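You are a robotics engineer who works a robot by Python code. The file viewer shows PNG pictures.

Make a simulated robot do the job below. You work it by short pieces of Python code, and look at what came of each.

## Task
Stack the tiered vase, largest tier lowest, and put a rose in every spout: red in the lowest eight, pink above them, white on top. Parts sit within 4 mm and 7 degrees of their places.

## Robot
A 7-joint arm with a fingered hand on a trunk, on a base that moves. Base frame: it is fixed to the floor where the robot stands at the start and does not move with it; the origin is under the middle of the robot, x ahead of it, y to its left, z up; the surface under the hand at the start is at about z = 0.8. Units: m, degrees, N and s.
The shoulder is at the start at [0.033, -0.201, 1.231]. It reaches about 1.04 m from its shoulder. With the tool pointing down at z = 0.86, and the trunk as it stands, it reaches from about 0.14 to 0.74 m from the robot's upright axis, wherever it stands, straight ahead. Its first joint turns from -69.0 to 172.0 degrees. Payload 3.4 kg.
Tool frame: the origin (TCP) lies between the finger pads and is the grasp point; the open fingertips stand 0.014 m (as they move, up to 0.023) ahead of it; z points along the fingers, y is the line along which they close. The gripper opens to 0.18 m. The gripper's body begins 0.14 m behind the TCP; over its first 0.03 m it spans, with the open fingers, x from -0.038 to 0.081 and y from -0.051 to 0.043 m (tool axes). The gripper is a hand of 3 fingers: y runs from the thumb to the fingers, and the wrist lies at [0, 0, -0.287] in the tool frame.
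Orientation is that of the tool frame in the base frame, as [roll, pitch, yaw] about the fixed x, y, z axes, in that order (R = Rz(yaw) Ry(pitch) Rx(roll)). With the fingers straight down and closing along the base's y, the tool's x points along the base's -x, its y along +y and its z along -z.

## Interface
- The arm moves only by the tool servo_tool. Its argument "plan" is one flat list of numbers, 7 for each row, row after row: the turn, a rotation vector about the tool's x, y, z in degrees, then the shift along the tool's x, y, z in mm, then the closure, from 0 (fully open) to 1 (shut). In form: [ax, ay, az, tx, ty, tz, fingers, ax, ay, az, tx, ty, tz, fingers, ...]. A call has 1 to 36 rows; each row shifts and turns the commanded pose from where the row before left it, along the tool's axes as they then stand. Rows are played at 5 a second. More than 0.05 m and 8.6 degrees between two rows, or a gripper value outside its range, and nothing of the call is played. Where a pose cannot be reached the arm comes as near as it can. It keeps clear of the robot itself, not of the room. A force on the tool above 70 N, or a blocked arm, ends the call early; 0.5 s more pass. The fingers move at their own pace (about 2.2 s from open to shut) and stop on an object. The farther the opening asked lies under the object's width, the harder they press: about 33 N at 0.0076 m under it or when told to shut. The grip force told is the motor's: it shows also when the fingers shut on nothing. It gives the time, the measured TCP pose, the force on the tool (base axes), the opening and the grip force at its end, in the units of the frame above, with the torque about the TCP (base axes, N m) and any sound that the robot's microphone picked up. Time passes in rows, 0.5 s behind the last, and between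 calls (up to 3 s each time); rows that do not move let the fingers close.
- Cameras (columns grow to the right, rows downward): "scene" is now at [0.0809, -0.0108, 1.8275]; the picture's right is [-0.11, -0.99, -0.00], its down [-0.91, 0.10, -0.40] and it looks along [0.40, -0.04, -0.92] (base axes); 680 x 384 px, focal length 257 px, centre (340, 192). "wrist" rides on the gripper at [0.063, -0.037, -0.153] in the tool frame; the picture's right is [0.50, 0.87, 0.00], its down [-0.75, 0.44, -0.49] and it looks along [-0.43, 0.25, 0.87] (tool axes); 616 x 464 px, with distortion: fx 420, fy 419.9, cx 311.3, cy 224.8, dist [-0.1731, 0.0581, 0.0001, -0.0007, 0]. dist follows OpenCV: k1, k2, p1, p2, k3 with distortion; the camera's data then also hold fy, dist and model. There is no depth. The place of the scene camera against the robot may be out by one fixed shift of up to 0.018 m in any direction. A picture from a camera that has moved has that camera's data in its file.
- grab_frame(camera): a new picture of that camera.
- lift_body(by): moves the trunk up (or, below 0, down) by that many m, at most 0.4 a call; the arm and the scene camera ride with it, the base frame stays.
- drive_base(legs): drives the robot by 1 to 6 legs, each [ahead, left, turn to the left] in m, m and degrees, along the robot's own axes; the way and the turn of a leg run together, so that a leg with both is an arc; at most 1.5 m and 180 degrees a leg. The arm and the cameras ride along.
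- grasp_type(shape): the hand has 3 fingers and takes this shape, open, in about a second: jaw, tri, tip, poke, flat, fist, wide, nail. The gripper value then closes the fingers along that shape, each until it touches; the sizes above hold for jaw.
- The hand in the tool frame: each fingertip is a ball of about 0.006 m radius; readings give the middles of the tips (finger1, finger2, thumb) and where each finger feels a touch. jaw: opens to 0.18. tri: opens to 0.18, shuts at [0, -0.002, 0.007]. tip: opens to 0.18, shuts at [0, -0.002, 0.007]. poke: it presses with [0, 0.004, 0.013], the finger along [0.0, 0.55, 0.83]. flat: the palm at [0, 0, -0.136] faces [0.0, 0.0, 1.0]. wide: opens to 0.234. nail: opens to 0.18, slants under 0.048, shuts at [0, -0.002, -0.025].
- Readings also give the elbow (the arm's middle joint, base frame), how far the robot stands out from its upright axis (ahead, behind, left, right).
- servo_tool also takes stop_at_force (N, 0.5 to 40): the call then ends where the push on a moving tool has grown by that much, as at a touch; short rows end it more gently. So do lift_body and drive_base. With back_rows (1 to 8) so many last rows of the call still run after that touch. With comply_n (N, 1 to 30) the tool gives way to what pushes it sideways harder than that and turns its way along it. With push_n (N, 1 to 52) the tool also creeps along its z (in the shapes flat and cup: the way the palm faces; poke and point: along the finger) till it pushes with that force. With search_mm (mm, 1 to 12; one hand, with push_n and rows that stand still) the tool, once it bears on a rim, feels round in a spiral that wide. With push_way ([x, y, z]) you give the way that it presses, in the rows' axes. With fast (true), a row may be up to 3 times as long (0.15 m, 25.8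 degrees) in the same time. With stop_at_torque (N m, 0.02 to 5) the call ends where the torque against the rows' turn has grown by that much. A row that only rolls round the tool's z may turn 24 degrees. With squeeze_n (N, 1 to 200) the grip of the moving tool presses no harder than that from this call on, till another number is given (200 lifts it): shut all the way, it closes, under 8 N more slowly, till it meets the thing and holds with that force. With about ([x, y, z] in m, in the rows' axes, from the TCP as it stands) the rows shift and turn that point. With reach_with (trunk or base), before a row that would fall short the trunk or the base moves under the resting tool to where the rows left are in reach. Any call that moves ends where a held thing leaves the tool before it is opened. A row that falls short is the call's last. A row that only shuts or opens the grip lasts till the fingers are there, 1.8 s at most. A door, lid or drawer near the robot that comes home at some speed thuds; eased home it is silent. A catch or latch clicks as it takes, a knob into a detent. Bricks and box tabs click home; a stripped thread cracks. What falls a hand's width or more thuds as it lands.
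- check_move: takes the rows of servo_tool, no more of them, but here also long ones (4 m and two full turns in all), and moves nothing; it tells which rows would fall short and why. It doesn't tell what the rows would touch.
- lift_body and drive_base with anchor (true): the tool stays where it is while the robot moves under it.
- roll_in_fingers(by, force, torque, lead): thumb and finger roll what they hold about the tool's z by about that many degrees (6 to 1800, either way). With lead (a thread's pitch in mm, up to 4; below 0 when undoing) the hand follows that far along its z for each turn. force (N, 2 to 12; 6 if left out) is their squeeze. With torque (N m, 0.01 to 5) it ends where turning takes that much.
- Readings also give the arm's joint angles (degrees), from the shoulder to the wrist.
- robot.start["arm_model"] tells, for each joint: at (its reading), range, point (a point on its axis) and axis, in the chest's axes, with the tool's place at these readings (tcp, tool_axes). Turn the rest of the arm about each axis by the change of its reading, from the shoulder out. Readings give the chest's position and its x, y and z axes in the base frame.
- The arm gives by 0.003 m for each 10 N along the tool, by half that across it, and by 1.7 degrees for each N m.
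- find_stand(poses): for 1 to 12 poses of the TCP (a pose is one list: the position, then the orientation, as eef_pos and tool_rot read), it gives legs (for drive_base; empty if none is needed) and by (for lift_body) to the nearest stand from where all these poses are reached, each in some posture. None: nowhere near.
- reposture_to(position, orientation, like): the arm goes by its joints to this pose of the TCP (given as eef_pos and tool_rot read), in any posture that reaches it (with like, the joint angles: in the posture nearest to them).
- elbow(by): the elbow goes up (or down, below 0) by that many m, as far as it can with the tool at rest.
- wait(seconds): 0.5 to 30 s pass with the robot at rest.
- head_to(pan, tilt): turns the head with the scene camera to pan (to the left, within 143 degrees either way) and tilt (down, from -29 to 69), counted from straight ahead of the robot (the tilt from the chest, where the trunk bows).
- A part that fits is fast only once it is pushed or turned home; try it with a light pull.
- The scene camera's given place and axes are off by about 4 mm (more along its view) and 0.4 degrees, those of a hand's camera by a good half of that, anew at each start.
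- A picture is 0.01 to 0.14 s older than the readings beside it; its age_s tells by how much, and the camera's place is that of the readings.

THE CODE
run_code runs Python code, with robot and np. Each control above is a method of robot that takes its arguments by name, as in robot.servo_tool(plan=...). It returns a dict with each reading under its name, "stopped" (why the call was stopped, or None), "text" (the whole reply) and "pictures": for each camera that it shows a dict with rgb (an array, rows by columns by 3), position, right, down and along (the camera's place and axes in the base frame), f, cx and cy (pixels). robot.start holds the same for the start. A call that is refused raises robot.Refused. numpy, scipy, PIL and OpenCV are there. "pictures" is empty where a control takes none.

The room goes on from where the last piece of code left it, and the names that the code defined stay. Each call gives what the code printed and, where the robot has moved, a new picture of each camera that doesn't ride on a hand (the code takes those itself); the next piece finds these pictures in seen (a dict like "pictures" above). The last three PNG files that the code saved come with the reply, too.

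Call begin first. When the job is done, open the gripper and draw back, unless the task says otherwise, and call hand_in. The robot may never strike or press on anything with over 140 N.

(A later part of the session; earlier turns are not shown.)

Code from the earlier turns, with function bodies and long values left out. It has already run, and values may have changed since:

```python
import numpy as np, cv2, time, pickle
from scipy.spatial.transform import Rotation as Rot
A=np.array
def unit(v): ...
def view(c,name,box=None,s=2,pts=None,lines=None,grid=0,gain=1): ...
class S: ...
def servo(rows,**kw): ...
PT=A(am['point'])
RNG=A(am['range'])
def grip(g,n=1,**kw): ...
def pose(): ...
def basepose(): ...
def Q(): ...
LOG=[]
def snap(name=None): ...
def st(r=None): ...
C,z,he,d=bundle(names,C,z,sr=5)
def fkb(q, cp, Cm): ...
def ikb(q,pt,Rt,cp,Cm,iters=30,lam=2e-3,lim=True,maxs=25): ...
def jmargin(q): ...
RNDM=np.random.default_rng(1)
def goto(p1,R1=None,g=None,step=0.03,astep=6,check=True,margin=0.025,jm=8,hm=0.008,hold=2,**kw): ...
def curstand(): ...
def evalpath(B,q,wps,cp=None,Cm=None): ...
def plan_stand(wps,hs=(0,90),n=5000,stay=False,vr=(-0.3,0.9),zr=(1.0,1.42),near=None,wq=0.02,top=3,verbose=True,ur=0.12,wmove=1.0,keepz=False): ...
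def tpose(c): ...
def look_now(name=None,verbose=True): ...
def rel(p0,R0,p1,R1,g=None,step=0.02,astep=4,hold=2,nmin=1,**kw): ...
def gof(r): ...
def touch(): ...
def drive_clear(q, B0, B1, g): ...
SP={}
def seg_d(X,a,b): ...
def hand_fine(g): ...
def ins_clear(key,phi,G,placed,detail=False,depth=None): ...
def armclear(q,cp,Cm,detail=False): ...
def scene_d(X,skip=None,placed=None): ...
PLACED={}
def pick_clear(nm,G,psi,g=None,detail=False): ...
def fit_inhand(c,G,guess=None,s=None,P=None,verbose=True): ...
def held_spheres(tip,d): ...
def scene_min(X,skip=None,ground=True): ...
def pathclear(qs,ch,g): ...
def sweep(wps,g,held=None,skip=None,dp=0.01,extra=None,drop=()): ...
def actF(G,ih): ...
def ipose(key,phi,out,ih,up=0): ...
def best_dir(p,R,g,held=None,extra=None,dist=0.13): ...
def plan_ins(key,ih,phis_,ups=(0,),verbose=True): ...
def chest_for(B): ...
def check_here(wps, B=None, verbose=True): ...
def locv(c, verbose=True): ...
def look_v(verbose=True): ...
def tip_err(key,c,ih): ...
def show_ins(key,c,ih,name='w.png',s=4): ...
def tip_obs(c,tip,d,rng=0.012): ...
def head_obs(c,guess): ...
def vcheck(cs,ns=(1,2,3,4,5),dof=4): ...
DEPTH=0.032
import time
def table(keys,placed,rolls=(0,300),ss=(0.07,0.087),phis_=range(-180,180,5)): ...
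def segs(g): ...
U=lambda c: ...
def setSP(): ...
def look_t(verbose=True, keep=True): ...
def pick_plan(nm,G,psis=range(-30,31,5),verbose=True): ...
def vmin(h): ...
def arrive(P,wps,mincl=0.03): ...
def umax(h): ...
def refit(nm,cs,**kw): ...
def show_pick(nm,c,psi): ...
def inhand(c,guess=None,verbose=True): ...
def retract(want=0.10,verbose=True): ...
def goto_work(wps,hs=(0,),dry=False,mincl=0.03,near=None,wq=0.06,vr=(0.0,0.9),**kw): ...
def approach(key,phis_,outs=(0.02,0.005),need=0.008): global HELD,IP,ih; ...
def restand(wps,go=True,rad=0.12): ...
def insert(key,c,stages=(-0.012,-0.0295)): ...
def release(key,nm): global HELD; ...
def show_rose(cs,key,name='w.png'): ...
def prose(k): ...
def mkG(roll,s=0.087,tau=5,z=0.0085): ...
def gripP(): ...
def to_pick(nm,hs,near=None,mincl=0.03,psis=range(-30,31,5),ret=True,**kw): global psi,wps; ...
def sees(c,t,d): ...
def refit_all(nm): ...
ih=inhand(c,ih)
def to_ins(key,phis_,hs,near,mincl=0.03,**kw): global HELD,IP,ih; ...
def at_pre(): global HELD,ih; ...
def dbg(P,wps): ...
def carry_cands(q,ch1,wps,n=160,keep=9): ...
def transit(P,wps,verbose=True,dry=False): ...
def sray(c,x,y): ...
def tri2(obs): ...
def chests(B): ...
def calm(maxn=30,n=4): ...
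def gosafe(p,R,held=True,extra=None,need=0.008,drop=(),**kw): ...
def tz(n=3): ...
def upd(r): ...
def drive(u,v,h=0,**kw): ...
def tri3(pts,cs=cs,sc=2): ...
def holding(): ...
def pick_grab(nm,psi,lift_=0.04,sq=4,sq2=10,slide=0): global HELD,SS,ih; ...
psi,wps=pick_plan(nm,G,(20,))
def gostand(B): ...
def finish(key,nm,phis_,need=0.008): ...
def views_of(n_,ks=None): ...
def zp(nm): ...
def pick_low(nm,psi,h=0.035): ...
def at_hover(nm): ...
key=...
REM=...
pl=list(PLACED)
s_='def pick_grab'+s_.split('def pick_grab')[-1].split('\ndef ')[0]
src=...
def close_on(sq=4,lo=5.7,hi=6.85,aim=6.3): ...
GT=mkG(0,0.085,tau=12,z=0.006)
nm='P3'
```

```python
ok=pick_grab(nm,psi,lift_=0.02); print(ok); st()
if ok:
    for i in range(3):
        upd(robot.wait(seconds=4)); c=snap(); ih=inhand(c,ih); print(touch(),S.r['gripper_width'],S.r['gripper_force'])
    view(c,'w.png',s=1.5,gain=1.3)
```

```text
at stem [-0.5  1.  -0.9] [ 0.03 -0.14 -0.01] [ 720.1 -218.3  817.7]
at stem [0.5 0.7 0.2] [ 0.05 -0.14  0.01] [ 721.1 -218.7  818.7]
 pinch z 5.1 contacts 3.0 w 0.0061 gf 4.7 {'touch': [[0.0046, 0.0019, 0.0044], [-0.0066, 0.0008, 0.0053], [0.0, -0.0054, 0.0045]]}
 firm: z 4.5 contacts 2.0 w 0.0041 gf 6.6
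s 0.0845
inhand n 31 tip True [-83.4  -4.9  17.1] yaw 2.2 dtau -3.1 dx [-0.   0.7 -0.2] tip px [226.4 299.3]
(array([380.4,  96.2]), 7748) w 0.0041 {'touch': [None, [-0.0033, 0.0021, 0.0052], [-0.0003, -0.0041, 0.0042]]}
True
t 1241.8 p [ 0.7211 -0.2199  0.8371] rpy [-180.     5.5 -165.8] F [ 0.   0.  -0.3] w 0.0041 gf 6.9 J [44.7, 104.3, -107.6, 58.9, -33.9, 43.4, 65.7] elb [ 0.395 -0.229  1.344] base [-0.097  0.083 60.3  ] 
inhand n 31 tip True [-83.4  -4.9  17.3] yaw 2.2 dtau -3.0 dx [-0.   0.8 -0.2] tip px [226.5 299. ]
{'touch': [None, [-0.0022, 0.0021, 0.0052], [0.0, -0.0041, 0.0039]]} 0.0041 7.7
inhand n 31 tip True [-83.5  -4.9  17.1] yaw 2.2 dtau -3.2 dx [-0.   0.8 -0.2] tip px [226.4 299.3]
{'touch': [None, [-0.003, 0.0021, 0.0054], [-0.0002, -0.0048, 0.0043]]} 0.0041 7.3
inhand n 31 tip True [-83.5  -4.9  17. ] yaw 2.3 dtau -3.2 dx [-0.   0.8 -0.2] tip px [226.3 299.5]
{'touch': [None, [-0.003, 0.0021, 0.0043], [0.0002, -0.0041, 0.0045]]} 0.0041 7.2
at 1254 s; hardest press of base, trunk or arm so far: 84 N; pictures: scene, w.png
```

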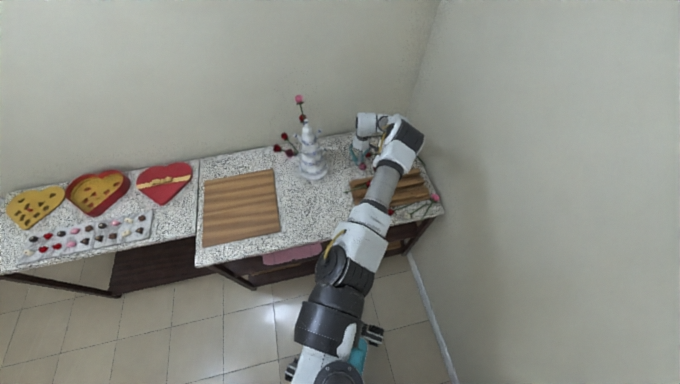

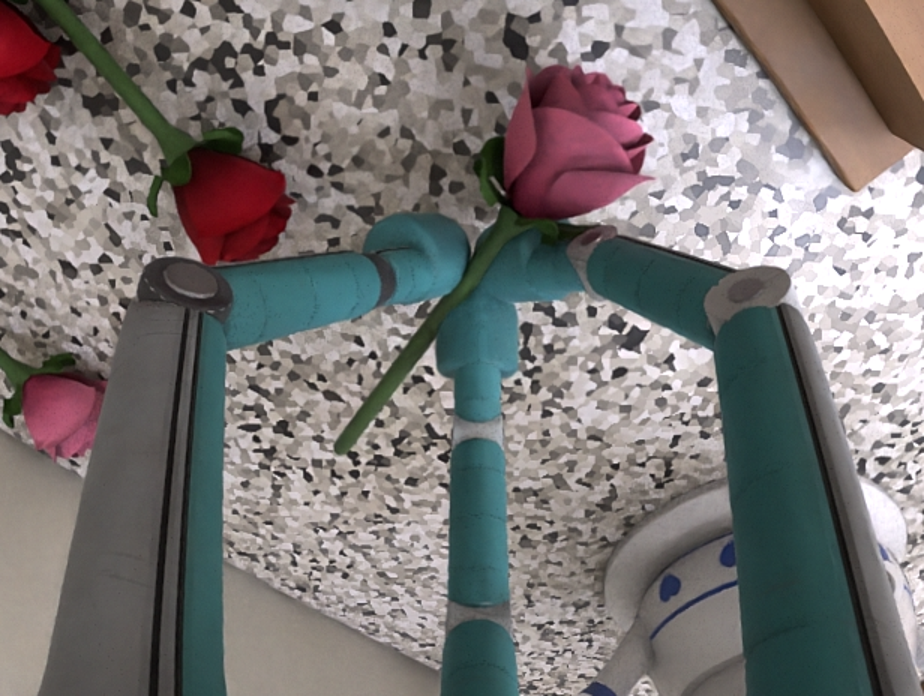

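```python
HELD=held_spheres(*ih); p,R=pose(); r=gosafe(p+A([0,0,0.1]),R,need=-0.01); print(touch())
key=(3,45); IP=plan_ins(key,ih,range(80,106,5))
for hs in ((30,),(60,)): plan_stand(IP['wps'],hs=hs,keepz=True,near=Q(),top=3,wq=0.02,vr=(0.0,0.9))
```

```text
{'touch': [None, [-0.0034, 0.003, 0.0044], [0.0009, -0.0038, 0.0033]]}
[(80, 0, 8, 'vase'), (85, 0, 11, (2, 90)), (90, 0, 14, (2, 90)), (95, 0, 14, (2, 90)), (100, 0, 5, (2, 90)), (105, 0, -4, (2, 90))]
phi 90 up 0 clear 14.4 (2, 90) in (array([-0.4082,  0.4082,  0.8165]), 0.025195744380354882, 'vase', 0.07719564300775528) out (array([-0.4082,  0.8165,  0.4082]), 0.010433002776897949, 'own', 0.06731601640173898)
B [-0.095  0.583 30.     1.302] q0 [ 31.  32.  10.  79. -48. -69. 107.] q1 [ 21.  26.   9.  83. -55. -71. 116.] jm 40 cl 0.088 jump 6 sc 43.5
B [-0.092  0.546 30.     1.302] q0 [ 34.  24.  14.  80. -56. -67. 104.] q1 [ 24.  18.  12.  83. -63. -68. 113.] jm 41 cl 0.076 jump 6 sc 43.4
B [-0.095  0.629 30.     1.302] q0 [ 31.  29.  20.  78. -51. -61. 102.] q1 [ 21.  22.  19.  83. -58. -62. 111.] jm 42 cl 0.083 jump 7 sc 43.4
B [-0.058  0.618 60.     1.302] q0 [ 35.  26.  79.  97. -49. -41.  59.] q1 [ 34.  11.  84. 102. -56. -31.  67.] jm 34 cl 0.074 jump 6 sc 44.1
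B [-0.09   0.414 60.     1.302] q0 [ 25.  22.  49.  94. -67. -65.  93.] q1 [ 19.  11.  48.  95. -76. -64. 106.] jm 34 cl 0.065 jump 4 sc 44.1
B [-0.061  0.485 60.     1.302] q0 [ 17.  23.  56. 101. -58. -64.  88.] q1 [ 13.  10.  55. 102. -68. -60. 100.] jm 33 cl 0.062 jump 4 sc 43.8
at 1256 s; hardest press of base, trunk or arm so far: 84 N; pictures: scene
```

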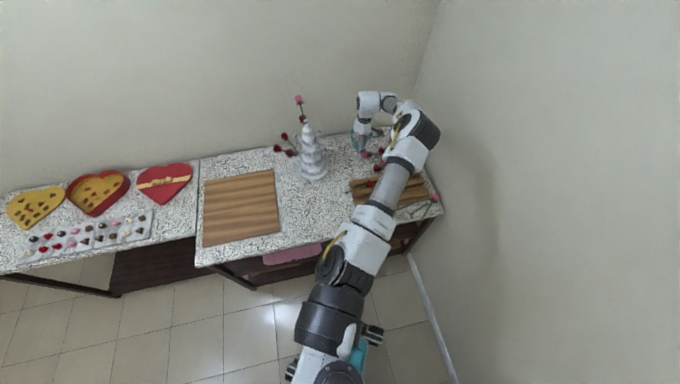

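```python
c=to_ins(key,(90,),(60,),A([28,30,55,94,-58,-58,85.]),mincl=0.04,vr=(0.3,0.8),wq=0.03)
```

```text
phi 90 clear 14.4 [-0.41  0.41  0.82] [-0.41  0.82  0.41]
retract [-0.1   0.    0.07] [0.097 0.112 0.046]
B [-0.091  0.464 60.     1.304] q [ 26.  22.  57.  94. -65. -58.  88.] [ 20.  10.  57.  96. -74. -55. 101.] jm 33 cl 0.065
transit via [-0.22  0.08 60.3 ] [-0.04 -0.08  0.17 21.02] [ 25.  41.  66. 115. -17. -77.  45.] clearance 0.096  drive 0.113
refused it found no way there; nothing moved [ 32. 109. -27.  82. -23.  -4.  62.]
posture differs [  8.9 136.9 -27.9  99.4 135.9  20.9 -69.2] [ 33. 108. -31.  85. -27.   0.  63.]
posture differs [ 13.7 118.7  -9.1 103.1 116.    0.4 -56.1] [ 12. 118.  -9. 103. 105.   1. -46.]
posture differs [ 19.4 117.7  -6.1 106.3 103.9  -1.9 -37.9] [ 17.  99.  10. 106.  83. -19. -31.]
posture differs [ 20.9 140.4 -18.7 109.7 119.2  21.7 -27.2] [ 21.  92.  18. 109.  64. -27. -10.]
posture differs [ 22.4 127.2  -6.  111.7  92.9   8.8  -9.1] [ 22. 116.   2. 111.  85.  -3.  -9.]
posture differs [ 27.  132.4  -5.5 113.  116.5  10.8 -26.1] [ 23. 106.  12. 113.  65. -13.   5.]
posture differs [ 30.9 123.    1.9 113.6 107.    0.3 -22.3] [ 26. 110.  12. 114.  83. -11.  -8.]
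posture differs [ 36.6 140.9 -14.7 114.5 116.6  20.1 -17.8] [ 29.  96.  23. 114.  66. -25.   0.]
posture differs [ 34.9 128.7  -3.2 114.9  93.2   8.   -3.9] [ 34. 116.   5. 115.  83.  -4.  -2.]
t 1282.5 p [0.3519 0.3285 1.7787] rpy [ 60.3  43.6 152.5] F [-0.4  0.   0.8] w 0.0041 gf 6.7 J [34.9, 128.7, -3.2, 114.9, 93.2, 8.0, -3.9] elb [ 0.179 -0.241  1.521] base [-0.214  0.086 60.4  ]
at 1282 s; hardest press of base, trunk or arm so far: 84 N; pictures: scene
```

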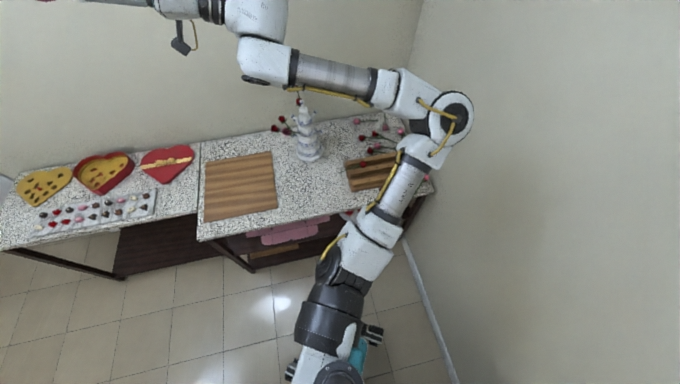

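```python
print(touch()); c=snap(); ih=inhand(c,ih); HELD=held_spheres(*ih)
IP=plan_ins(key,ih,(90,),verbose=True)
r=goto_work(IP['wps'],hs=(60,),near=A([26,35,45,94,115,58,-80.]),mincl=0.04,vr=(0.3,0.8),wq=0.05,dry=True)
```

```text
{'touch': [None, None, [-0.0012, -0.0033, 0.0011]]}
stem not seen in hand 0
Traceback (most recent call last):
  File "code183", line 1, in <module>
    print(touch()); c=snap(); ih=inhand(c,ih); HELD=held_spheres(*ih)
                                                    ~~~~~~~~~~~~^^^^^
TypeError: held_spheres() argument after * must be an iterable, not NoneType
at 1282 s; hardest press of base, trunk or arm so far: 84 N; pictures: none, as the robot has not moved
```

```python
view(c,'w.png',s=2,gain=1.3); print(S.r['fingertips'])
```

```text
[[0.0039, 0.0017, 0.0062], [-0.0047, 0.0044, 0.0061], [0.0002, -0.0042, 0.0051]]
at 1282 s; hardest press of base, trunk or arm so far: 84 N; pictures: w.png
```

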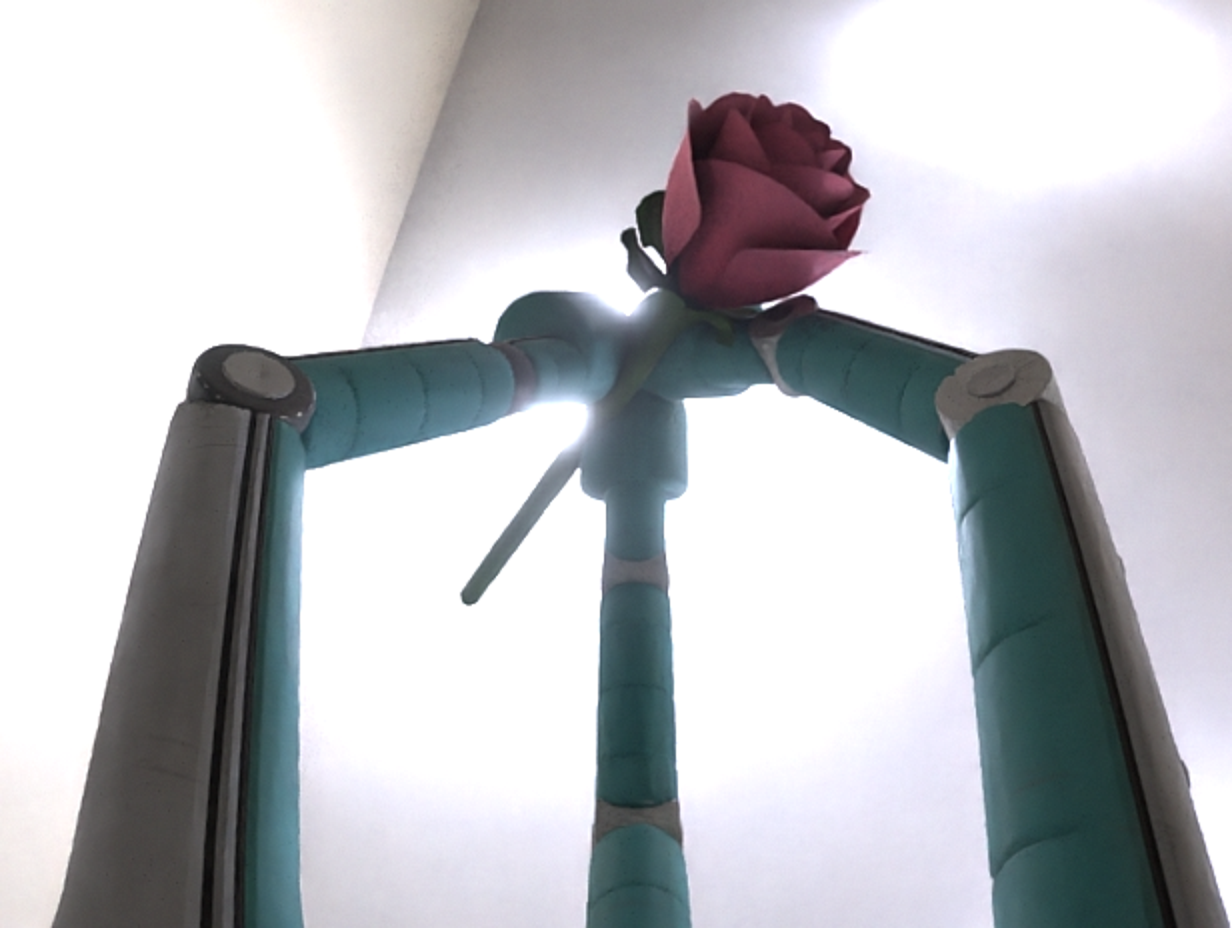

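```python
tp_=A([-0.0835,-0.001,0.015]); ih=(tp_,unit(A([0,-0.0017,0.001])-tp_)); HELD=held_spheres(*ih)
IP=plan_ins(key,ih,(90,),verbose=True)
r=goto_work(IP['wps'],hs=(60,),near=A([26,35,45,94,115,58,-80.]),mincl=0.04,vr=(0.3,0.8),wq=0.05,dry=True)
```

```text
[(90, 0, 17, (2, 90))]
phi 90 up 0 clear 17.1 (2, 90) in (array([-0.4082,  0.4082,  0.8165]), 0.025195744380354882, 'vase', 0.07719564300775528) out (array([-0.3333,  0.6667,  0.6667]), 0.007365783718954184, 'own', 0.07949412369787856)
B [-0.092  0.326 60.     1.306] q [ 22.  25.  43. 110. 119.  81. -96.] [ 18.  19.  41. 112. 114.  80. -90.] jm 32 cl 0.078
transit via [-0.09  0.33 60.4 ] [ 0.02  0.07  0.07 -0.  ] [ 36.  28.  31. 103. 113.  86. -98.] clearance 0.1  drive 0.12
at 1282 s; hardest press of base, trunk or arm so far: 84 N; pictures: none, as the robot has not moved
```

```python
r=goto_work(IP['wps'],hs=(60,),near=A([26,30,42,105,116,75,-92.]),mincl=0.04,vr=(0.3,0.5),wq=0.05); st()
if r is not None: c=at_pre()
```

```text
B [-0.094  0.319 60.     1.306] q [ 23.  25.  42. 109. 118.  80. -96.] [ 19.  18.  40. 111. 113.  79. -90.] jm 33 cl 0.077
transit via [-0.21  0.09 60.4 ] [-0.04 -0.03  0.12  0.  ] [  29.   31.   43.  119.  122.   87. -113.] clearance 0.102  drive 0.102
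refused it found no way there; nothing moved [ 33.  96.  12. 116. 103.  34. -40.]
refused it found no way there; nothing moved [ 33.  96.  12. 116. 103.  34. -40.]
refused it found no way there; nothing moved [ 33. 104.   8. 116. 100.  28. -31.]
refused it found no way there; nothing moved [ 34. 109.   6. 116.  99.  24. -26.]
refused it found no way there; nothing moved [ 33. 104.   8. 116. 100.  28. -31.]
posture differs [ 36.2 117.   -6.  116.8 111.8  60.7 -34.4] [ 33.  93.  14. 117. 104.  36. -44.]
posture differs [ 46.2  94.8  -5.5 118.7 116.8  71.8 -56.9] [ 34.  91.   9. 118. 115.  69. -58.]
posture differs [ 46.9  90.4  -5.6 119.  125.4  88.5 -66.2] [ 41.  77.   8. 119. 118.  76. -73.]
posture differs [ 47.6  86.5  -5.1 119.1 132.6  99.3 -72.6] [ 42.  73.   8. 119. 125.  88. -80.]
refused it found no way there; nothing moved [ 41.  68.  11. 119. 129.  95. -86.]
t 1297.2 p [ 0.5316 -0.0267  1.6612] rpy [ 12.7 -55.7 114.4] F [ 0.1  0.3 -0.4] w 0.0027 gf 9.9 J [49.6, 83.3, -4.9, 119.3, 135.1, 101.6, -76.0] elb [ 0.328 -0.135  1.292] base [-0.214  0.086 60.4  ]
at 1297 s; hardest press of base, trunk or arm so far: 84 N; pictures: scene
```

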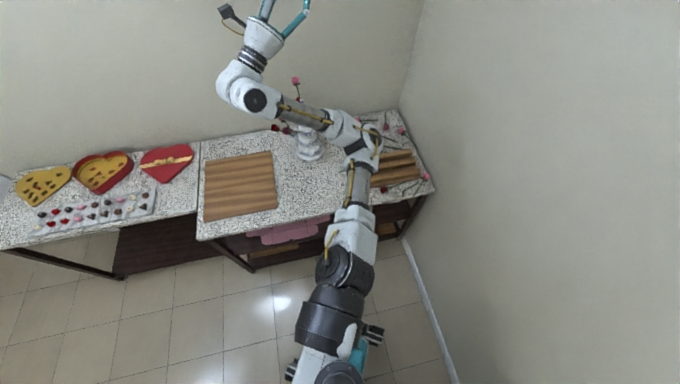

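```python
print(A([r['joint angles'] for r in LOG]).max(0),A([r['joint angles'] for r in LOG]).min(0)); print(touch())
print([ (j['range']) for j in robot.start['arm_model']['joints']] if 'joints' in robot.start['arm_model'] else robot.start['arm_model'])
RNG0=RNG.copy(); RNG[2,1]=18   # a 25-degree margin then keeps joint 3 under -7
for hs in ((0,),(30,),(60,)): plan_stand(IP['wps'],hs=hs,keepz=True,near=A([20,45,-25,95,120,80,-60.]),top=3,wq=0.03,vr=(0.0,0.9))
```

```text
[133.  140.9   7.2 135.3 135.9 115.8 173. ] [ -38.9    8.3 -128.4   25.6 -133.9 -108.7 -137.1]
{'touch': [[0.0334, 0.0129, -0.0186], None, [-0.0001, -0.0022, 0.002]]}
{'at': [133.82, 7.97, -114.59, 83.88, -46.96, 80.87, 153.11], 'range': [[-66.0, 170.0], [-23.0, 147.0], [-147.0, 147.0], [2.0, 144.0], [-164.0, 164.0], [-115.0, 115.0], [-172.0, 172.0]], 'point': [[0.0161, -0.1237, 0.0007], [0.0161, -0.1987, 0.0008], [0.0983, -0.2145, 0.0803], [0.3024, -0.2226, 0.2588], [0.3754, -0.13, 0.2657], [0.4259, 0.1126, 0.2293], [0.4285, 0.1125, 0.1743]], 'axis': [[-0.0001, -1.0, 0.0019], [0.6947, -0.0014, -0.7193], [0.7124, -0.1374, 0.6882], [-0.5901, 0.4135, 0.6934], [0.4536, 0.8803, -0.139], [-0.8909, 0.4521, -0.0436], [0.0478, -0.0021, -0.9989]], 'slides': [False, False, False, False, False, False, False], 'tcp': [0.4396, 0.112, -0.0576], 'tool_axes': [[-0.9989, -0.0002, -0.0478], [-0.0001, 1.0, -0.0021], [0.0478, -0.0021, -0.9989]]}
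B [0.025 0.51  0.    1.298] q0 [ 41.  10. -14. 100. 132.  83. -88.] q1 [ 34.   8. -17. 103. 128.  83. -84.] jm 30 cl 0.060 jump 4 sc 44.0
B [0.001 0.496 0.    1.298] q0 [ 46.  11. -19.  93. 134.  85. -83.] q1 [ 39.  10. -22.  97. 130.  86. -79.] jm 29 cl 0.065 jump 5 sc 43.4
B [-0.03   0.496  0.     1.298] q0 [ 51.  12. -22.  85. 135.  83. -79.] q1 [ 44.  11. -25.  89. 132.  85. -75.] jm 29 cl 0.069 jump 5 sc 42.8
B [-0.095  0.293 30.     1.298] q0 [ 48.  19.  -9.  84. 122.  93. -79.] q1 [ 43.  16. -11.  86. 119.  95. -74.] jm 20 cl 0.079 jump 4 sc 36.3
B [-0.09   0.333 30.     1.298] q0 [ 45.  23.  -8.  89. 126.  93. -80.] q1 [ 39.  20. -10.  91. 123.  95. -75.] jm 20 cl 0.085 jump 4 sc 36.2
B [-0.084  0.261 30.     1.298] q0 [ 48.  12.  -6.  84. 115.  91. -80.] q1 [ 43.   9.  -8.  85. 112.  93. -75.] jm 20 cl 0.068 jump 4 sc 36.1
B [ 0.025  0.876 60.     1.298] q0 [ -37.  116. -112.   88.   -7.  -44.  -68.] q1 [ -37.  114. -106.   96.   -0.  -53.  -77.] jm 28 cl 0.122 jump 9 sc 32.9
B [ 0.025  0.858 60.     1.298] q0 [ -25.  119. -115.   91.   -5.  -45.  -80.] q1 [ -25.  117. -110.   99.    0.  -55.  -87.] jm 28 cl 0.122 jump 8 sc 32.6
B [-0.003  0.847 60.     1.298] q0 [ -29.  120. -111.   89.   -3.  -42.  -81.] q1 [ -29.  118. -105.   97.    3.  -52.  -88.] jm 27 cl 0.122 jump 8 sc 32.6
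at 1297 s; hardest press of base, trunk or arm so far: 84 N; pictures: none, as the robot has not moved
```

```python
r=goto_work(IP['wps'],hs=(10,20),near=A([40,25,-20,95,128,82,-80.]),mincl=0.04,vr=(0.3,0.7),wq=0.03); st()
if r is not None: c=at_pre()
```

```text
B [-0.054  0.422 10.     1.298] q [ 48.   9. -13.  86. 126.  84. -82.] [ 42.   8. -16.  89. 122.  86. -78.] jm 29 cl 0.064
transit via [-0.21  0.09 60.4 ] [-0.02 -0.16  0.19  0.  ] [  60.   22.   -2.   91.  142.   84. -103.] clearance 0.097  drive 0.097
refused it found no way there; nothing moved [ 55.  53.  -3. 105. 139.  93. -90.]
refused it found no way there; nothing moved [ 55.  53.  -3. 105. 139.  93. -90.]
refused it found no way there; nothing moved [ 55.  53.  -3. 105. 139.  93. -90.]
refused it found no way there; nothing moved [ 53.  63.  -4. 110. 137.  96. -85.]
refused it found no way there; nothing moved [ 52.  68.  -4. 112. 137.  97. -83.]
refused it found no way there; nothing moved [ 53.  66.  -4. 111. 137.  96. -84.]
refused it found no way there; nothing moved [ 52.  65.  -3. 111. 138.  97. -85.]
refused it found no way there; nothing moved [ 53.  66.  -3. 112. 138.  97. -85.]
refused it found no way there; nothing moved [ 53.  66.  -3. 112. 138.  97. -85.]
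refused it found no way there; nothing moved [ 53.  66.  -3. 112. 138.  97. -85.]
t 1299.5 p [0.5993 0.0271 1.5988] rpy [ 36.6 -61.1 100. ] F [ 0.2 -0.2 -0.5] w 0.0027 gf 9.5 J [52.5, 70.3, -3.5, 114.4, 137.7, 98.5, -83.2] elb [ 0.346 -0.069  1.24 ] base [-0.214  0.086 60.4  ]
at 1300 s; hardest press of base, trunk or arm so far: 84 N; pictures: scene
```

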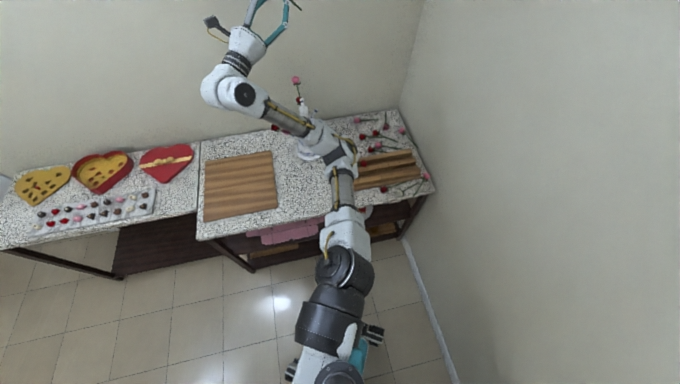

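```python
src=r'''
def sim_servo(q,cp,Cm,Pw,Rw,g,nper=None):
    # q (N,7); Pw,Rw: lists of (N,3),(N,3,3) waypoints, followed along straight lines
    N=len(q); jm=np.full(N,99.); cl=np.full(N,9.); jump=np.zeros(N); ok=np.ones(N,bool); j6=np.full(N,99.); p,R,_,_=fkb(q,cp,Cm); traj=[]
    for P1,R1 in zip(Pw,Rw):
        dv=Rot.from_matrix(R1@R.transpose(0,2,1)).as_rotvec(); n=int(max(1,np.ceil(np.linalg.norm(P1-p,axis=1).max()/0.035),np.ceil(np.degrees(np.linalg.norm(dv,axis=1)).max()/7)))
        for t in np.linspace(0,1,n+1)[1:]:
            qn,e=ikb(q,p+(P1-p)*t,Rot.from_rotvec(dv*t).as_matrix()@R,cp,Cm,iters=3,lim=False)
            jump=np.maximum(jump,np.abs(qn-q).max(1)); q=qn; ok&=e<1e-3; jm=np.minimum(jm,jmargin(q)); cl=np.minimum(cl,armclear(q,cp,Cm)); traj.append(q)
        p,R=P1,R1
    return q,np.where(ok,jm,-99),cl,jump,A(traj)
def plan_servo(wps,hs,n=1500,vr=(-0.1,0.9),verbose=True,top=3,stay=0.15):
    q0=Q(); b=basepose(); cur=curstand(); rg=RNDM
    h=rg.choice(A(hs,float),n); h=np.where(np.abs(h-b[2])<3,b[2],h); B=np.c_[umax(h)-np.where(rg.random(n)<0.4,0,rg.uniform(0,0.2,n)),np.maximum(rg.uniform(*vr,n),vmin(h)),h,np.full(n,cur[3])]
    B[:int(n*stay)]=cur; cp,Cm=chests(B)
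    ok=np.ones(n,bool)
    for pp,RR in wps: d=np.linalg.norm((A(pp)-0.287*RR[:,2])-(cp+Cm@PT[1]),axis=1); ok&=(d<0.73)&(d>0.27)
    B=B[ok]; cp=cp[ok]; Cm=Cm[ok]; N=len(B); q=np.tile(q0,(N,1)); p,R,_,_=fkb(q,cp,Cm); pt,Rt=wps[0]
    f=rg.uniform(0.3,0.8,(N,1)); dv=Rot.from_matrix(Rt@R.transpose(0,2,1)).as_rotvec(); an=np.linalg.norm(dv,axis=1,keepdims=True)
    dv=np.where((rg.random((N,1))<0.4)&(an>2.2),dv*(1-2*np.pi/np.maximum(an,1e-6)),dv); amp=rg.uniform(0,1,(N,1))
    Pv=p+(pt-p)*f+amp*np.c_[rg.uniform(-0.25,0.05,N),rg.uniform(-0.15,0.15,N),rg.uniform(-0.05,0.25,N)]; Rv=Rot.from_rotvec(amp*rg.normal(0,0.4,(N,3))).as_matrix()@Rot.from_rotvec(dv*f).as_matrix()@R
    qa,jm0,cl0,jump0,tr=sim_servo(q,cp,Cm,[Pv,np.tile(pt,(N,1))],[Rv,np.tile(Rt,(N,1,1))],S.g)
    _,q1,jm,cl,jump=evalpath(None,qa,wps,cp,Cm); lim0=min(jmargin(q0)+3,24)
    sc=np.minimum(jm,30)+np.minimum(jm0,lim0)+400*np.minimum(np.minimum(cl,cl0),0.06)-np.maximum(np.maximum(jump,jump0)-14,0)-6*np.hypot(B[:,0]-b[0],B[:,1]-b[1])-0.04*np.abs(B[:,2]-b[2])-2*amp[:,0]
    out=[]
    for i in np.argsort(-sc)[:60]:
        if jm[i]<12 or jm0[i]<min(12,jmargin(q0)-1): continue
        c1=pathclear(tr[:-3,i],(cp[i],Cm[i]),S.g).min()
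        if c1<0.03: continue
        c2=sweep([(Pv[i],Rv[i]),(pt,Rt)],S.g,HELD,dp=0.02)[0]
        if c2<0.025: continue
        route=drive_route(q0,b,B[i])
        if route is None: continue
        out.append(dict(B=B[i],via=(Pv[i],Rv[i]),q=qa[i],q1=q1[i],jm=jm[i],jm0=jm0[i],cl=min(cl[i],cl0[i]),hand=min(c1,c2),route=route[0],dc=route[1],sc=sc[i]+200*min(c1,c2,0.07)+100*min(route[1],0.07)))
        if len(out)>=8: break
    out.sort(key=lambda o:-o['sc'])
    if verbose:
        for o in out[:top]: print('B',o['B'].round(3),'q',o['q'].round(0),o['q1'].round(0),'jm %.0f/%.0f cl %.3f hand %.3f drive %.3f'%(o['jm0'],o['jm'],o['cl'],o['hand'],o['dc']),np.round(o['route'],2).tolist())
    return out[0] if out else None
def drive_route(q,b,B):
    turn=abs(B[2]-b[2])>3; B=[B[0],B[1],B[2] if turn else b[2]]
    if not turn and np.hypot(B[0]-b[0],B[1]-b[1])<0.012: return [],1
    best=None; ub=min(b[0],-0.02)
    routes=[[B]] if (not turn or b[0]<=-0.02) else []
    for x in ([ub,b[1]],[-0.2,b[1]],[min(B[0],-0.02),B[1]],[-0.2,B[1]],[-0.2,max(b[1],B[1],0.3)]):
        routes.append([[x[0],x[1],b[2]],B])
    routes.append([[-0.2,b[1],b[2]],[-0.2,B[1],B[2]],B])
    for rt in routes:
        c=9; a=b; ln=0
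        for w in rt:
            c=min(c,drive_clear(q,a,w,S.g)); ln+=np.hypot(w[0]-a[0],w[1]-a[1])+0.05; a=w
            if c<0.04: break
        sc=min(c,0.08)-0.04*ln
        if c>=0.04 and (best is None or sc>best[0]): best=(sc,rt,c)
        if best is not None and best[2]>=0.08: break
    return None if best is None else best[1:]
def run_servo(P,wps):
    for w in P['route']:
        if not gostand(w): return None
    if gosafe(*P['via'],need=0.025,step=0.025,astep=5,jm=6) is None: return None
    if HELD is not None and not holding(): print('ROSE LOST'); return None
    jm,cl=check_here(wps)
    r=gosafe(*wps[0],need=0.02,step=0.02,astep=5,jm=6)
    if r is not None: calm(n=3)
    return r
'''
exec(src); open('lib2.py','a').write(src)
RNG[2,1]=25
t0=time.time(); P=plan_servo(IP['wps'],(0,15,30,45),vr=(0.2,0.9),stay=0); print(time.time()-t0,touch())
```

```text
B [-0.137  0.424 30.     1.297] q [ 48.  39. -15.  81. 142.  90. -71.] [ 42.  37. -16.  85. 140.  94. -67.] jm 17/21 cl 0.109 hand 0.077 drive 0.134 [[-0.14, 0.42, 30.0]]
B [-0.169  0.44  30.     1.297] q [ 52.  38. -15.  72. 142.  84. -70.] [ 46.  36. -16.  77. 140.  88. -65.] jm 15/22 cl 0.101 hand 0.075 drive 0.134 [[-0.17, 0.44, 30.0]]
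B [-0.12   0.499 15.     1.297] q [ 55.  27. -21.  74. 142.  82. -72.] [ 48.  26. -22.  79. 139.  85. -68.] jm 16/22 cl 0.097 hand 0.076 drive 0.142 [[-0.12, 0.5, 60.4], [-0.12, 0.5, 15.0]]
8.835428714752197 {'touch': [[0.033, 0.0121, -0.0191], None, [0.0003, -0.0026, 0.0001]]}
at 1300 s; hardest press of base, trunk or arm so far: 84 N; pictures: none, as the robot has not moved
```

```python
r=run_servo(P,IP['wps']); st()
if r is not None: c=at_pre()
```

```text
from here: jm 23 cl 0.105 jump 5 [ 41.  33. -14.  86. 137.  92. -69.]
t 1322.6 p [0.7903 0.1576 1.1817] rpy [101.4 -49.5  32.1] F [0.  0.1 0.1] w 0.0013 gf 10.5 J [46.2, 35.4, -11.4, 82.8, 138.9, 89.1, -73.2] elb [0.312 0.186 1.106] base [-0.129  0.419 29.   ] 
 look_t [15, 7, 35, 96, 0] gran 43 d [ 0.1 -0.4  0.1] [ 0.01 -0.01  0.01] yaw [-0.0, 1.3, 1.6, 1.9, 0.1] res 0.19
inhand n 28 tip True [-84.2  -0.5  14.1] yaw 1.3 dtau -6.8 dx [ 0.   3.8 -0.6] tip px [232.5 307.2]
(array([380.6, 104.3]), 8507) 0.0013 10.4 {}
at 1324 s; hardest press of base, trunk or arm so far: 84 N; pictures: scene, w.png
```

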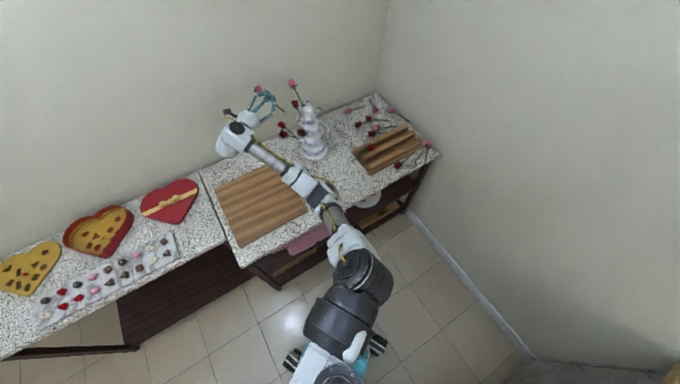

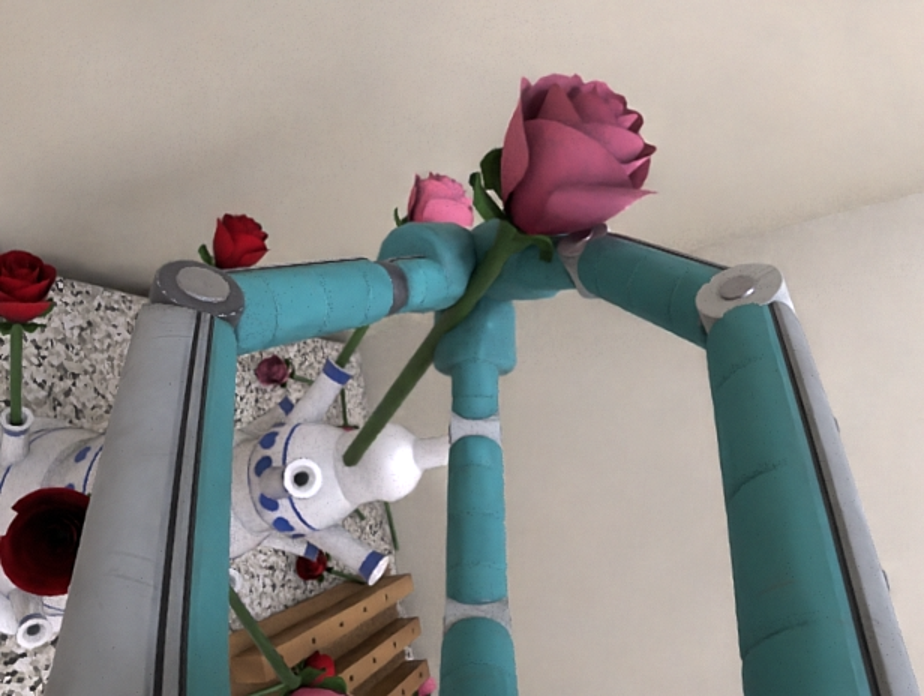

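```python
src=r'''
def gripP():
    zs=[t[2] for r in LOG[-2:] if r['gripper_width']<0.012 and r.get('touch') for t in r['touch'] if t is not None and np.hypot(t[0],t[1])<0.012]
    if not zs: return A([0,-0.0005,-0.0016])
    z=0.007+(np.mean(zs)-0.0068)*1.25
    return A([0,-0.0024+max(0,0.004-z)*0.3,z])
def holding():
    if S.r['gripper_width']>0.002 or bool(S.r.get('touch')): return True
    h=head_obs(snap(),(370,90)); return h is not None and np.hypot(*(h[0]-(370,90)))<45 and h[1]>4500
'''
exec(src); open('lib2.py','a').write(src)
ih=inhand(c,ih); c=approach(key,(85,90,95),outs=(0.018,0.006)); st(); print(touch())
```

```text
inhand n 29 tip True [-83.2  -0.8  13.2] yaw 0.2 dtau -1.9 dx [-0. -0.  0.] tip px [232.5 306.8]
[(85, 0, 14, 'vase'), (90, 0, 18, (2, 90)), (95, 0, 10, (2, 90))]
phi 85 up 0 clear 14.4 vase in (array([-0.4082,  0.4082,  0.8165]), 0.025153078630566598, 'vase', 0.07707153868675232) out (array([-0.3333,  0.6667,  0.6667]), 0.0049496181569999185, 'own', 0.07570085180127184)
from here: jm 19 cl 0.106 jump 6 [ 39.  35. -10.  89. 142.  91. -73.]
 look_t [27, 8, 85, 35, 24] gran 18 d [-0.7 -0.7  0.3] [ 0.14 -0.05 -0.04] yaw [0.3, 1.7, 1.6, 1.8, 0.1] res 0.22
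inhand n 30 tip True [-83.2  -0.8  13. ] yaw 0.3 dtau -2.0 dx [ 0.   0.2 -0. ] tip px [232.4 307.2]
 look_t [40, 22, 61, 27, 26] gran 22 d [-0.3 -0.1 -0.4] [-0.05 -0.09 -0.04] yaw [0.3, 1.7, 2.3, 3.0, 0.1] res 0.16
inhand n 29 tip True [-83.2  -0.8  13. ] yaw 0.4 dtau -2.0 dx [ 0.   0.2 -0.1] tip px [232.5 307.1]
out 17.7 [ 0.6 -0.9  0.2] ang 0.1 w 0.0013 10.1
 look_t [29, 28, 46, 34, 0] gran 22 d [-0.1 -0.9 -0.7] [-0.03 -0.05 -0.01] yaw [0.3, 4.0, 2.2, 3.4, 0.1] res 0.14
inhand n 29 tip True [-83.2  -0.8  12.8] yaw 0.3 dtau -2.1 dx [ 0.   0.1 -0. ] tip px [232.5 307.4]
out 5.8 [ 0.5  0.2 -0.4] ang 0.2 w 0.0013 10.0
t 1331.1 p [0.8393 0.0975 1.0657] rpy [105.9 -47.8  32.2] F [-0.8  0.2  0.3] w 0.0013 gf 10.0 J [42.4, 37.3, -8.5, 67.6, 142.9, 72.5, -64.5] elb [0.301 0.164 1.095] base [-0.129  0.419 29.   ] 
{}
at 1331 s; hardest press of base, trunk or arm so far: 84 N; pictures: scene, w.png
```

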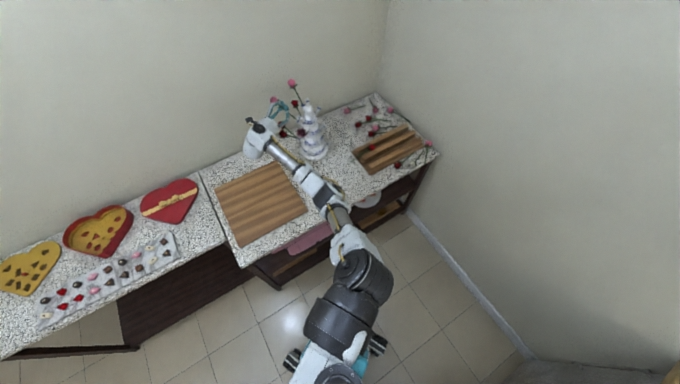

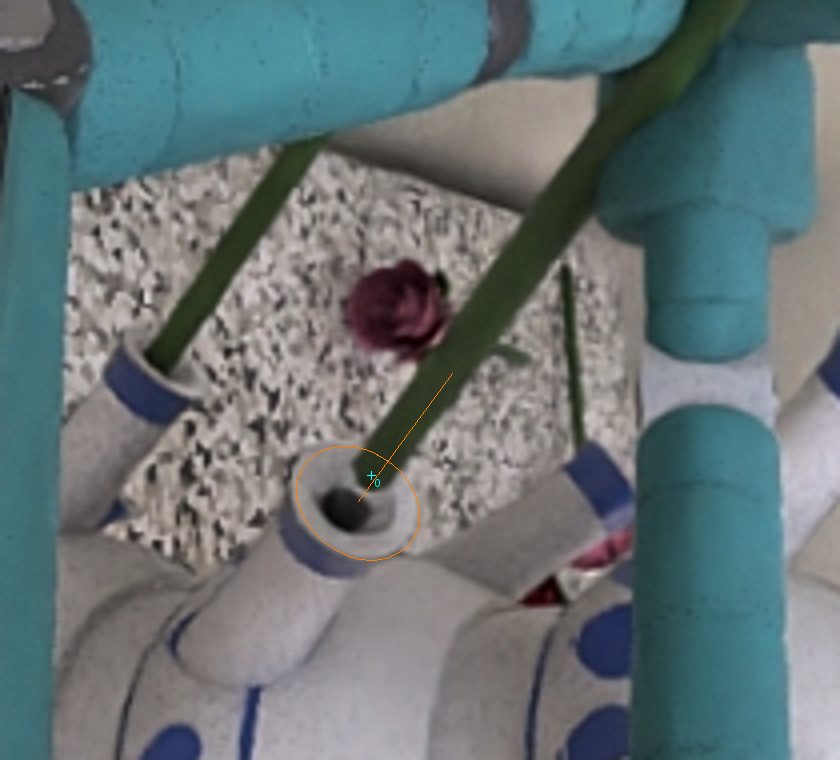

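```python
src=r'''
def plan_release(key,p,R,ih,n=1500,verbose=True):
    # path in the tool frame: (opening r, shift) knots; the rose stays where it is (and sags)
    t,d=ih; mo,dd=SP[key]; gl=R.T@(A([0,0,-1.])+dd*dd[2]); gl=gl/max(np.linalg.norm(gl),0.3)
    piv=t+d*0.012; d2=unit(d+gl*0.05); rg=RNDM
    def own(r,sh,D):
        hc,hr=hand_fine(gof(r)); X=hc[:51]+sh; hr=hr[:51]
        return (seg_d(X,piv,piv+D*0.096)-0.0024-hr).min(),(np.linalg.norm(X-(piv+D*0.116),axis=1)-0.0175-hr).min()
    h0=own(0.006,np.zeros(3),d)[1]; res=[]
    for i in range(n):
        r1=rg.uniform(0.011,0.019); s1=A([rg.uniform(-0.008,0.001),rg.uniform(-0.001,0.006),rg.uniform(-0.008,0)])*rg.random()
        r2=rg.uniform(0.017,0.022); s2=s1+A([rg.uniform(-0.006,0.001),rg.uniform(-0.002,0.005),rg.uniform(-0.012,0)]); s3=A([s2[0]+rg.uniform(-0.003,0.003),s2[1],-0.034])
        cs=9; ch=9; ce=9
        for f in (0.5,1.0):
            a,b=own(0.006+(r1-0.006)*f,s1*f,d); ce=min(ce,b-min(h0,0)+0.002); 
            if f==1: cs=min(cs,a+0.002)
        for (ra,sa,rb,sb) in ((r1,s1,r2,s2),(r2,s2,r2,s3)):
            for f in (0.33,0.66,1.0):
                for D in (d,d2):
                    a,b=own(ra+(rb-ra)*f,sa+(sb-sa)*f,D); cs=min(cs,a+0.001); ch=min(ch,b)
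        res.append((min(cs,ce,ch,0.004)+0.2*min(ch,0.006)+0.2*min(cs,0.004)-0.03*np.abs(s2[:2]).sum()-0.05*r2,r1,s1,r2,s2,s3,cs,ce,ch))
    res.sort(key=lambda o:-o[0]); best=None
    for o in res[:25]:
        c,k=sweep([(p+R@o[2],R),(p+R@o[4],R),(p+R@o[5],R)],gof(o[3])); sc=o[0]+0.6*min(c,0.012)
        if best is None or sc>best[0]: best=(sc,o,c,k)
    _,o,c,k=best
    if verbose: print('release r %.0f'%(o[1]*1e3),(o[2]*1e3).round(1),'r %.0f'%(o[3]*1e3),(o[4]*1e3).round(1),(o[5]*1e3).round(1),'stem %.1f early %.1f head %.1f (now %.1f)'%(o[6]*1e3,o[7]*1e3,o[8]*1e3,h0*1e3),'scene',round(c*1e3,1),k)
    return o[1:6],c
'''
exec(src); open('lib2.py','a').write(src)
t0=time.time(); 
for ph in (85,90): plan_release(key,*ipose(key,ph,-DEPTH,ih),ih,n=400)
print(time.time()-t0)
```

```text
release r 17 [-6.8  3.  -4.5] r 21 [ -7.3   1.3 -15.2] [ -8.2   1.3 -34. ] stem 4.2 early 4.6 head 5.3 (now 0.2) scene 12.5 vase
release r 17 [-5.3  2.9 -2.1] r 21 [-8.3  3.7 -9. ] [ -7.    3.7 -34. ] stem 3.9 early 3.6 head 5.0 (now 0.2) scene 15.7 vase
5.660665988922119
at 1331 s; hardest press of base, trunk or arm so far: 84 N; pictures: none, as the robot has not moved
```

```python
src=r'''
def release(key,nm):
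    global HELD
    c=look_t(False); p,R=tpose(c); mo,d=SP[key]
    (r1,s1,r2,s2,s3),cl=plan_release(key,p,R,ih,n=500)
    if cl<0.004: print('release tight'); return None
    HELD=None; g0=gof(0.0075)
    rows=[[0,0,0,0,0,0,gof(0.0125)]]*2+[[0,0,0,*(s1*500),gof((0.0125+r1)/2)],[0,0,0,*(s1*500),gof(r1)],[0,0,0,0,0,0,gof(r1)]]+[[0,0,0,*((s2-s1)*1000/3),gof(r1+(r2-r1)*(i+1)/3)] for i in range(3)]+[[0,0,0,*((s3-s2)*1000/6),gof(r2)]]*6+[[0,0,0,0,0,0,gof(r2)]]*2
    r=servo(rows,stop_at_force=2.5); PLACED[key]=nm
    if r['stopped']: return None
    S.c1=look_t(False)
    p,R=pose(); e=best_dir(p,R,S.g); print('leave',e)
    if e[1]<0.006: return None
    r=goto(p+e[0]*0.12,R,step=0.012,hm=-0.02,margin=0.012,jm=4)
    calm(n=3); c=look_t(); C['after%d_%d'%key]=c; return c
'''
exec(src); open('lib2.py','a').write(src)
IP['phi']=90; rel(*tpose(c),*ipose(key,90,0.005,ih),step=0.003,astep=1.5,stop_at_force=2.5); c=look_t(); ih=inhand(c,ih); e=tip_err(key,c,ih); print(e)
if np.linalg.norm(e[1])<0.0025:
    ok=insert(key,c); c=S.c; view(c,'w1.png',s=1.5,gain=1.3); print('seated',ok,touch())
```

```text
look_t [27, 21, 64, 46, 6] gran 16 d [-0.9 -0.1 -0.1] [-0.02 -0.17 -0.02] yaw [0.3, 3.2, 2.3, 1.7, 0.1] res 0.16
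inhand n 30 tip True [-83.4  -1.3  11.6] yaw 0.7 dtau -2.9 dx [ 0.   0.3 -0.1] tip px [231.1 308.8]
(np.float64(0.005545602349496114), array([-0.002 ,  0.0014,  0.0003]), np.float64(0.8803420966711833))
out -11.6 [ 0.6 -0.6  0.1] F ax -0.07 lat 0.21 head (array([381.9, 103.3]), 8379) 0.0012
out -29.5 [-0.2 -0.3  0.3] F ax 0.27 lat 0.24 head (array([382.2, 103.4]), 8400) 0.0008
out -29.9 [-0.6 -0.1  0.4] F ax 0.98 lat 0.34 head (array([382.9, 103. ]), 8471)
seated True {'touch': [[0.0337, 0.0118, -0.0184], None, None]}
at 1341 s; hardest press of base, trunk or arm so far: 84 N; pictures: scene, w1.png
```

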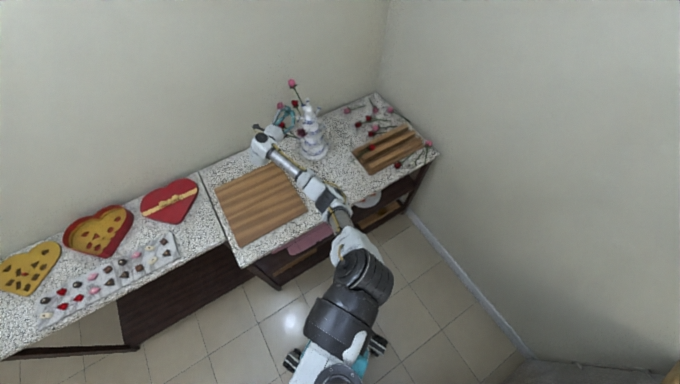

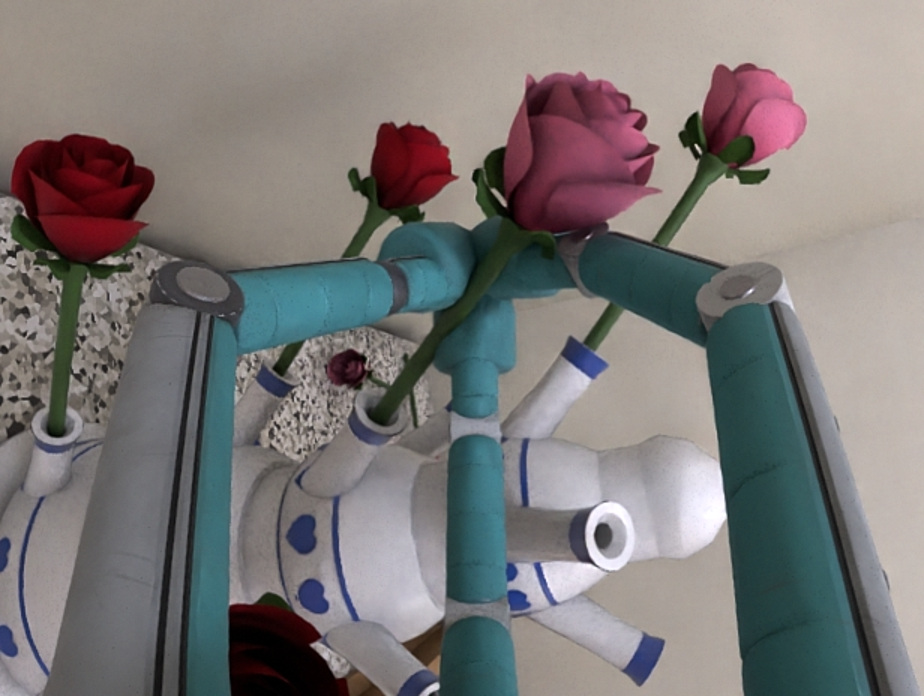

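```python
c=release(key,'P3'); st(); show_rose(S.c1,key,'w1.png'); show_rose(S.c,key,'w2.png')
```

```text
release r 18 [-6.3  2.8 -3. ] r 20 [-8.9  1.3 -3.5] [ -6.3   1.3 -34. ] stem 3.7 early 3.9 head 4.4 (now 0.1) scene 15.1 vase
leave (array([-0.3333,  0.6667,  0.6667]), 0.018305465664902897, (2, 90), 0.07555452757235825)
 look_t [6, 44, 91, 71, 24] gran 57 d [ 0.1 -0.7  0.1] [0.02 0.01 0.  ] yaw [0.1, 1.3, 1.7, 2.3, 0.1] res 0.25
t 1348.2 p [0.7573 0.1795 1.1177] rpy [100.5 -48.3  34. ] F [-0.6 -0.4  0.2] w 0.0268 gf 0.1 J [37.9, 34.1, -12.5, 88.5, 136.9, 91.5, -69.6] elb [0.278 0.18  1.068] base [-0.129  0.419 29.   ]
at 1348 s; hardest press of base, trunk or arm so far: 84 N; pictures: scene, w1.png, w2.png
```

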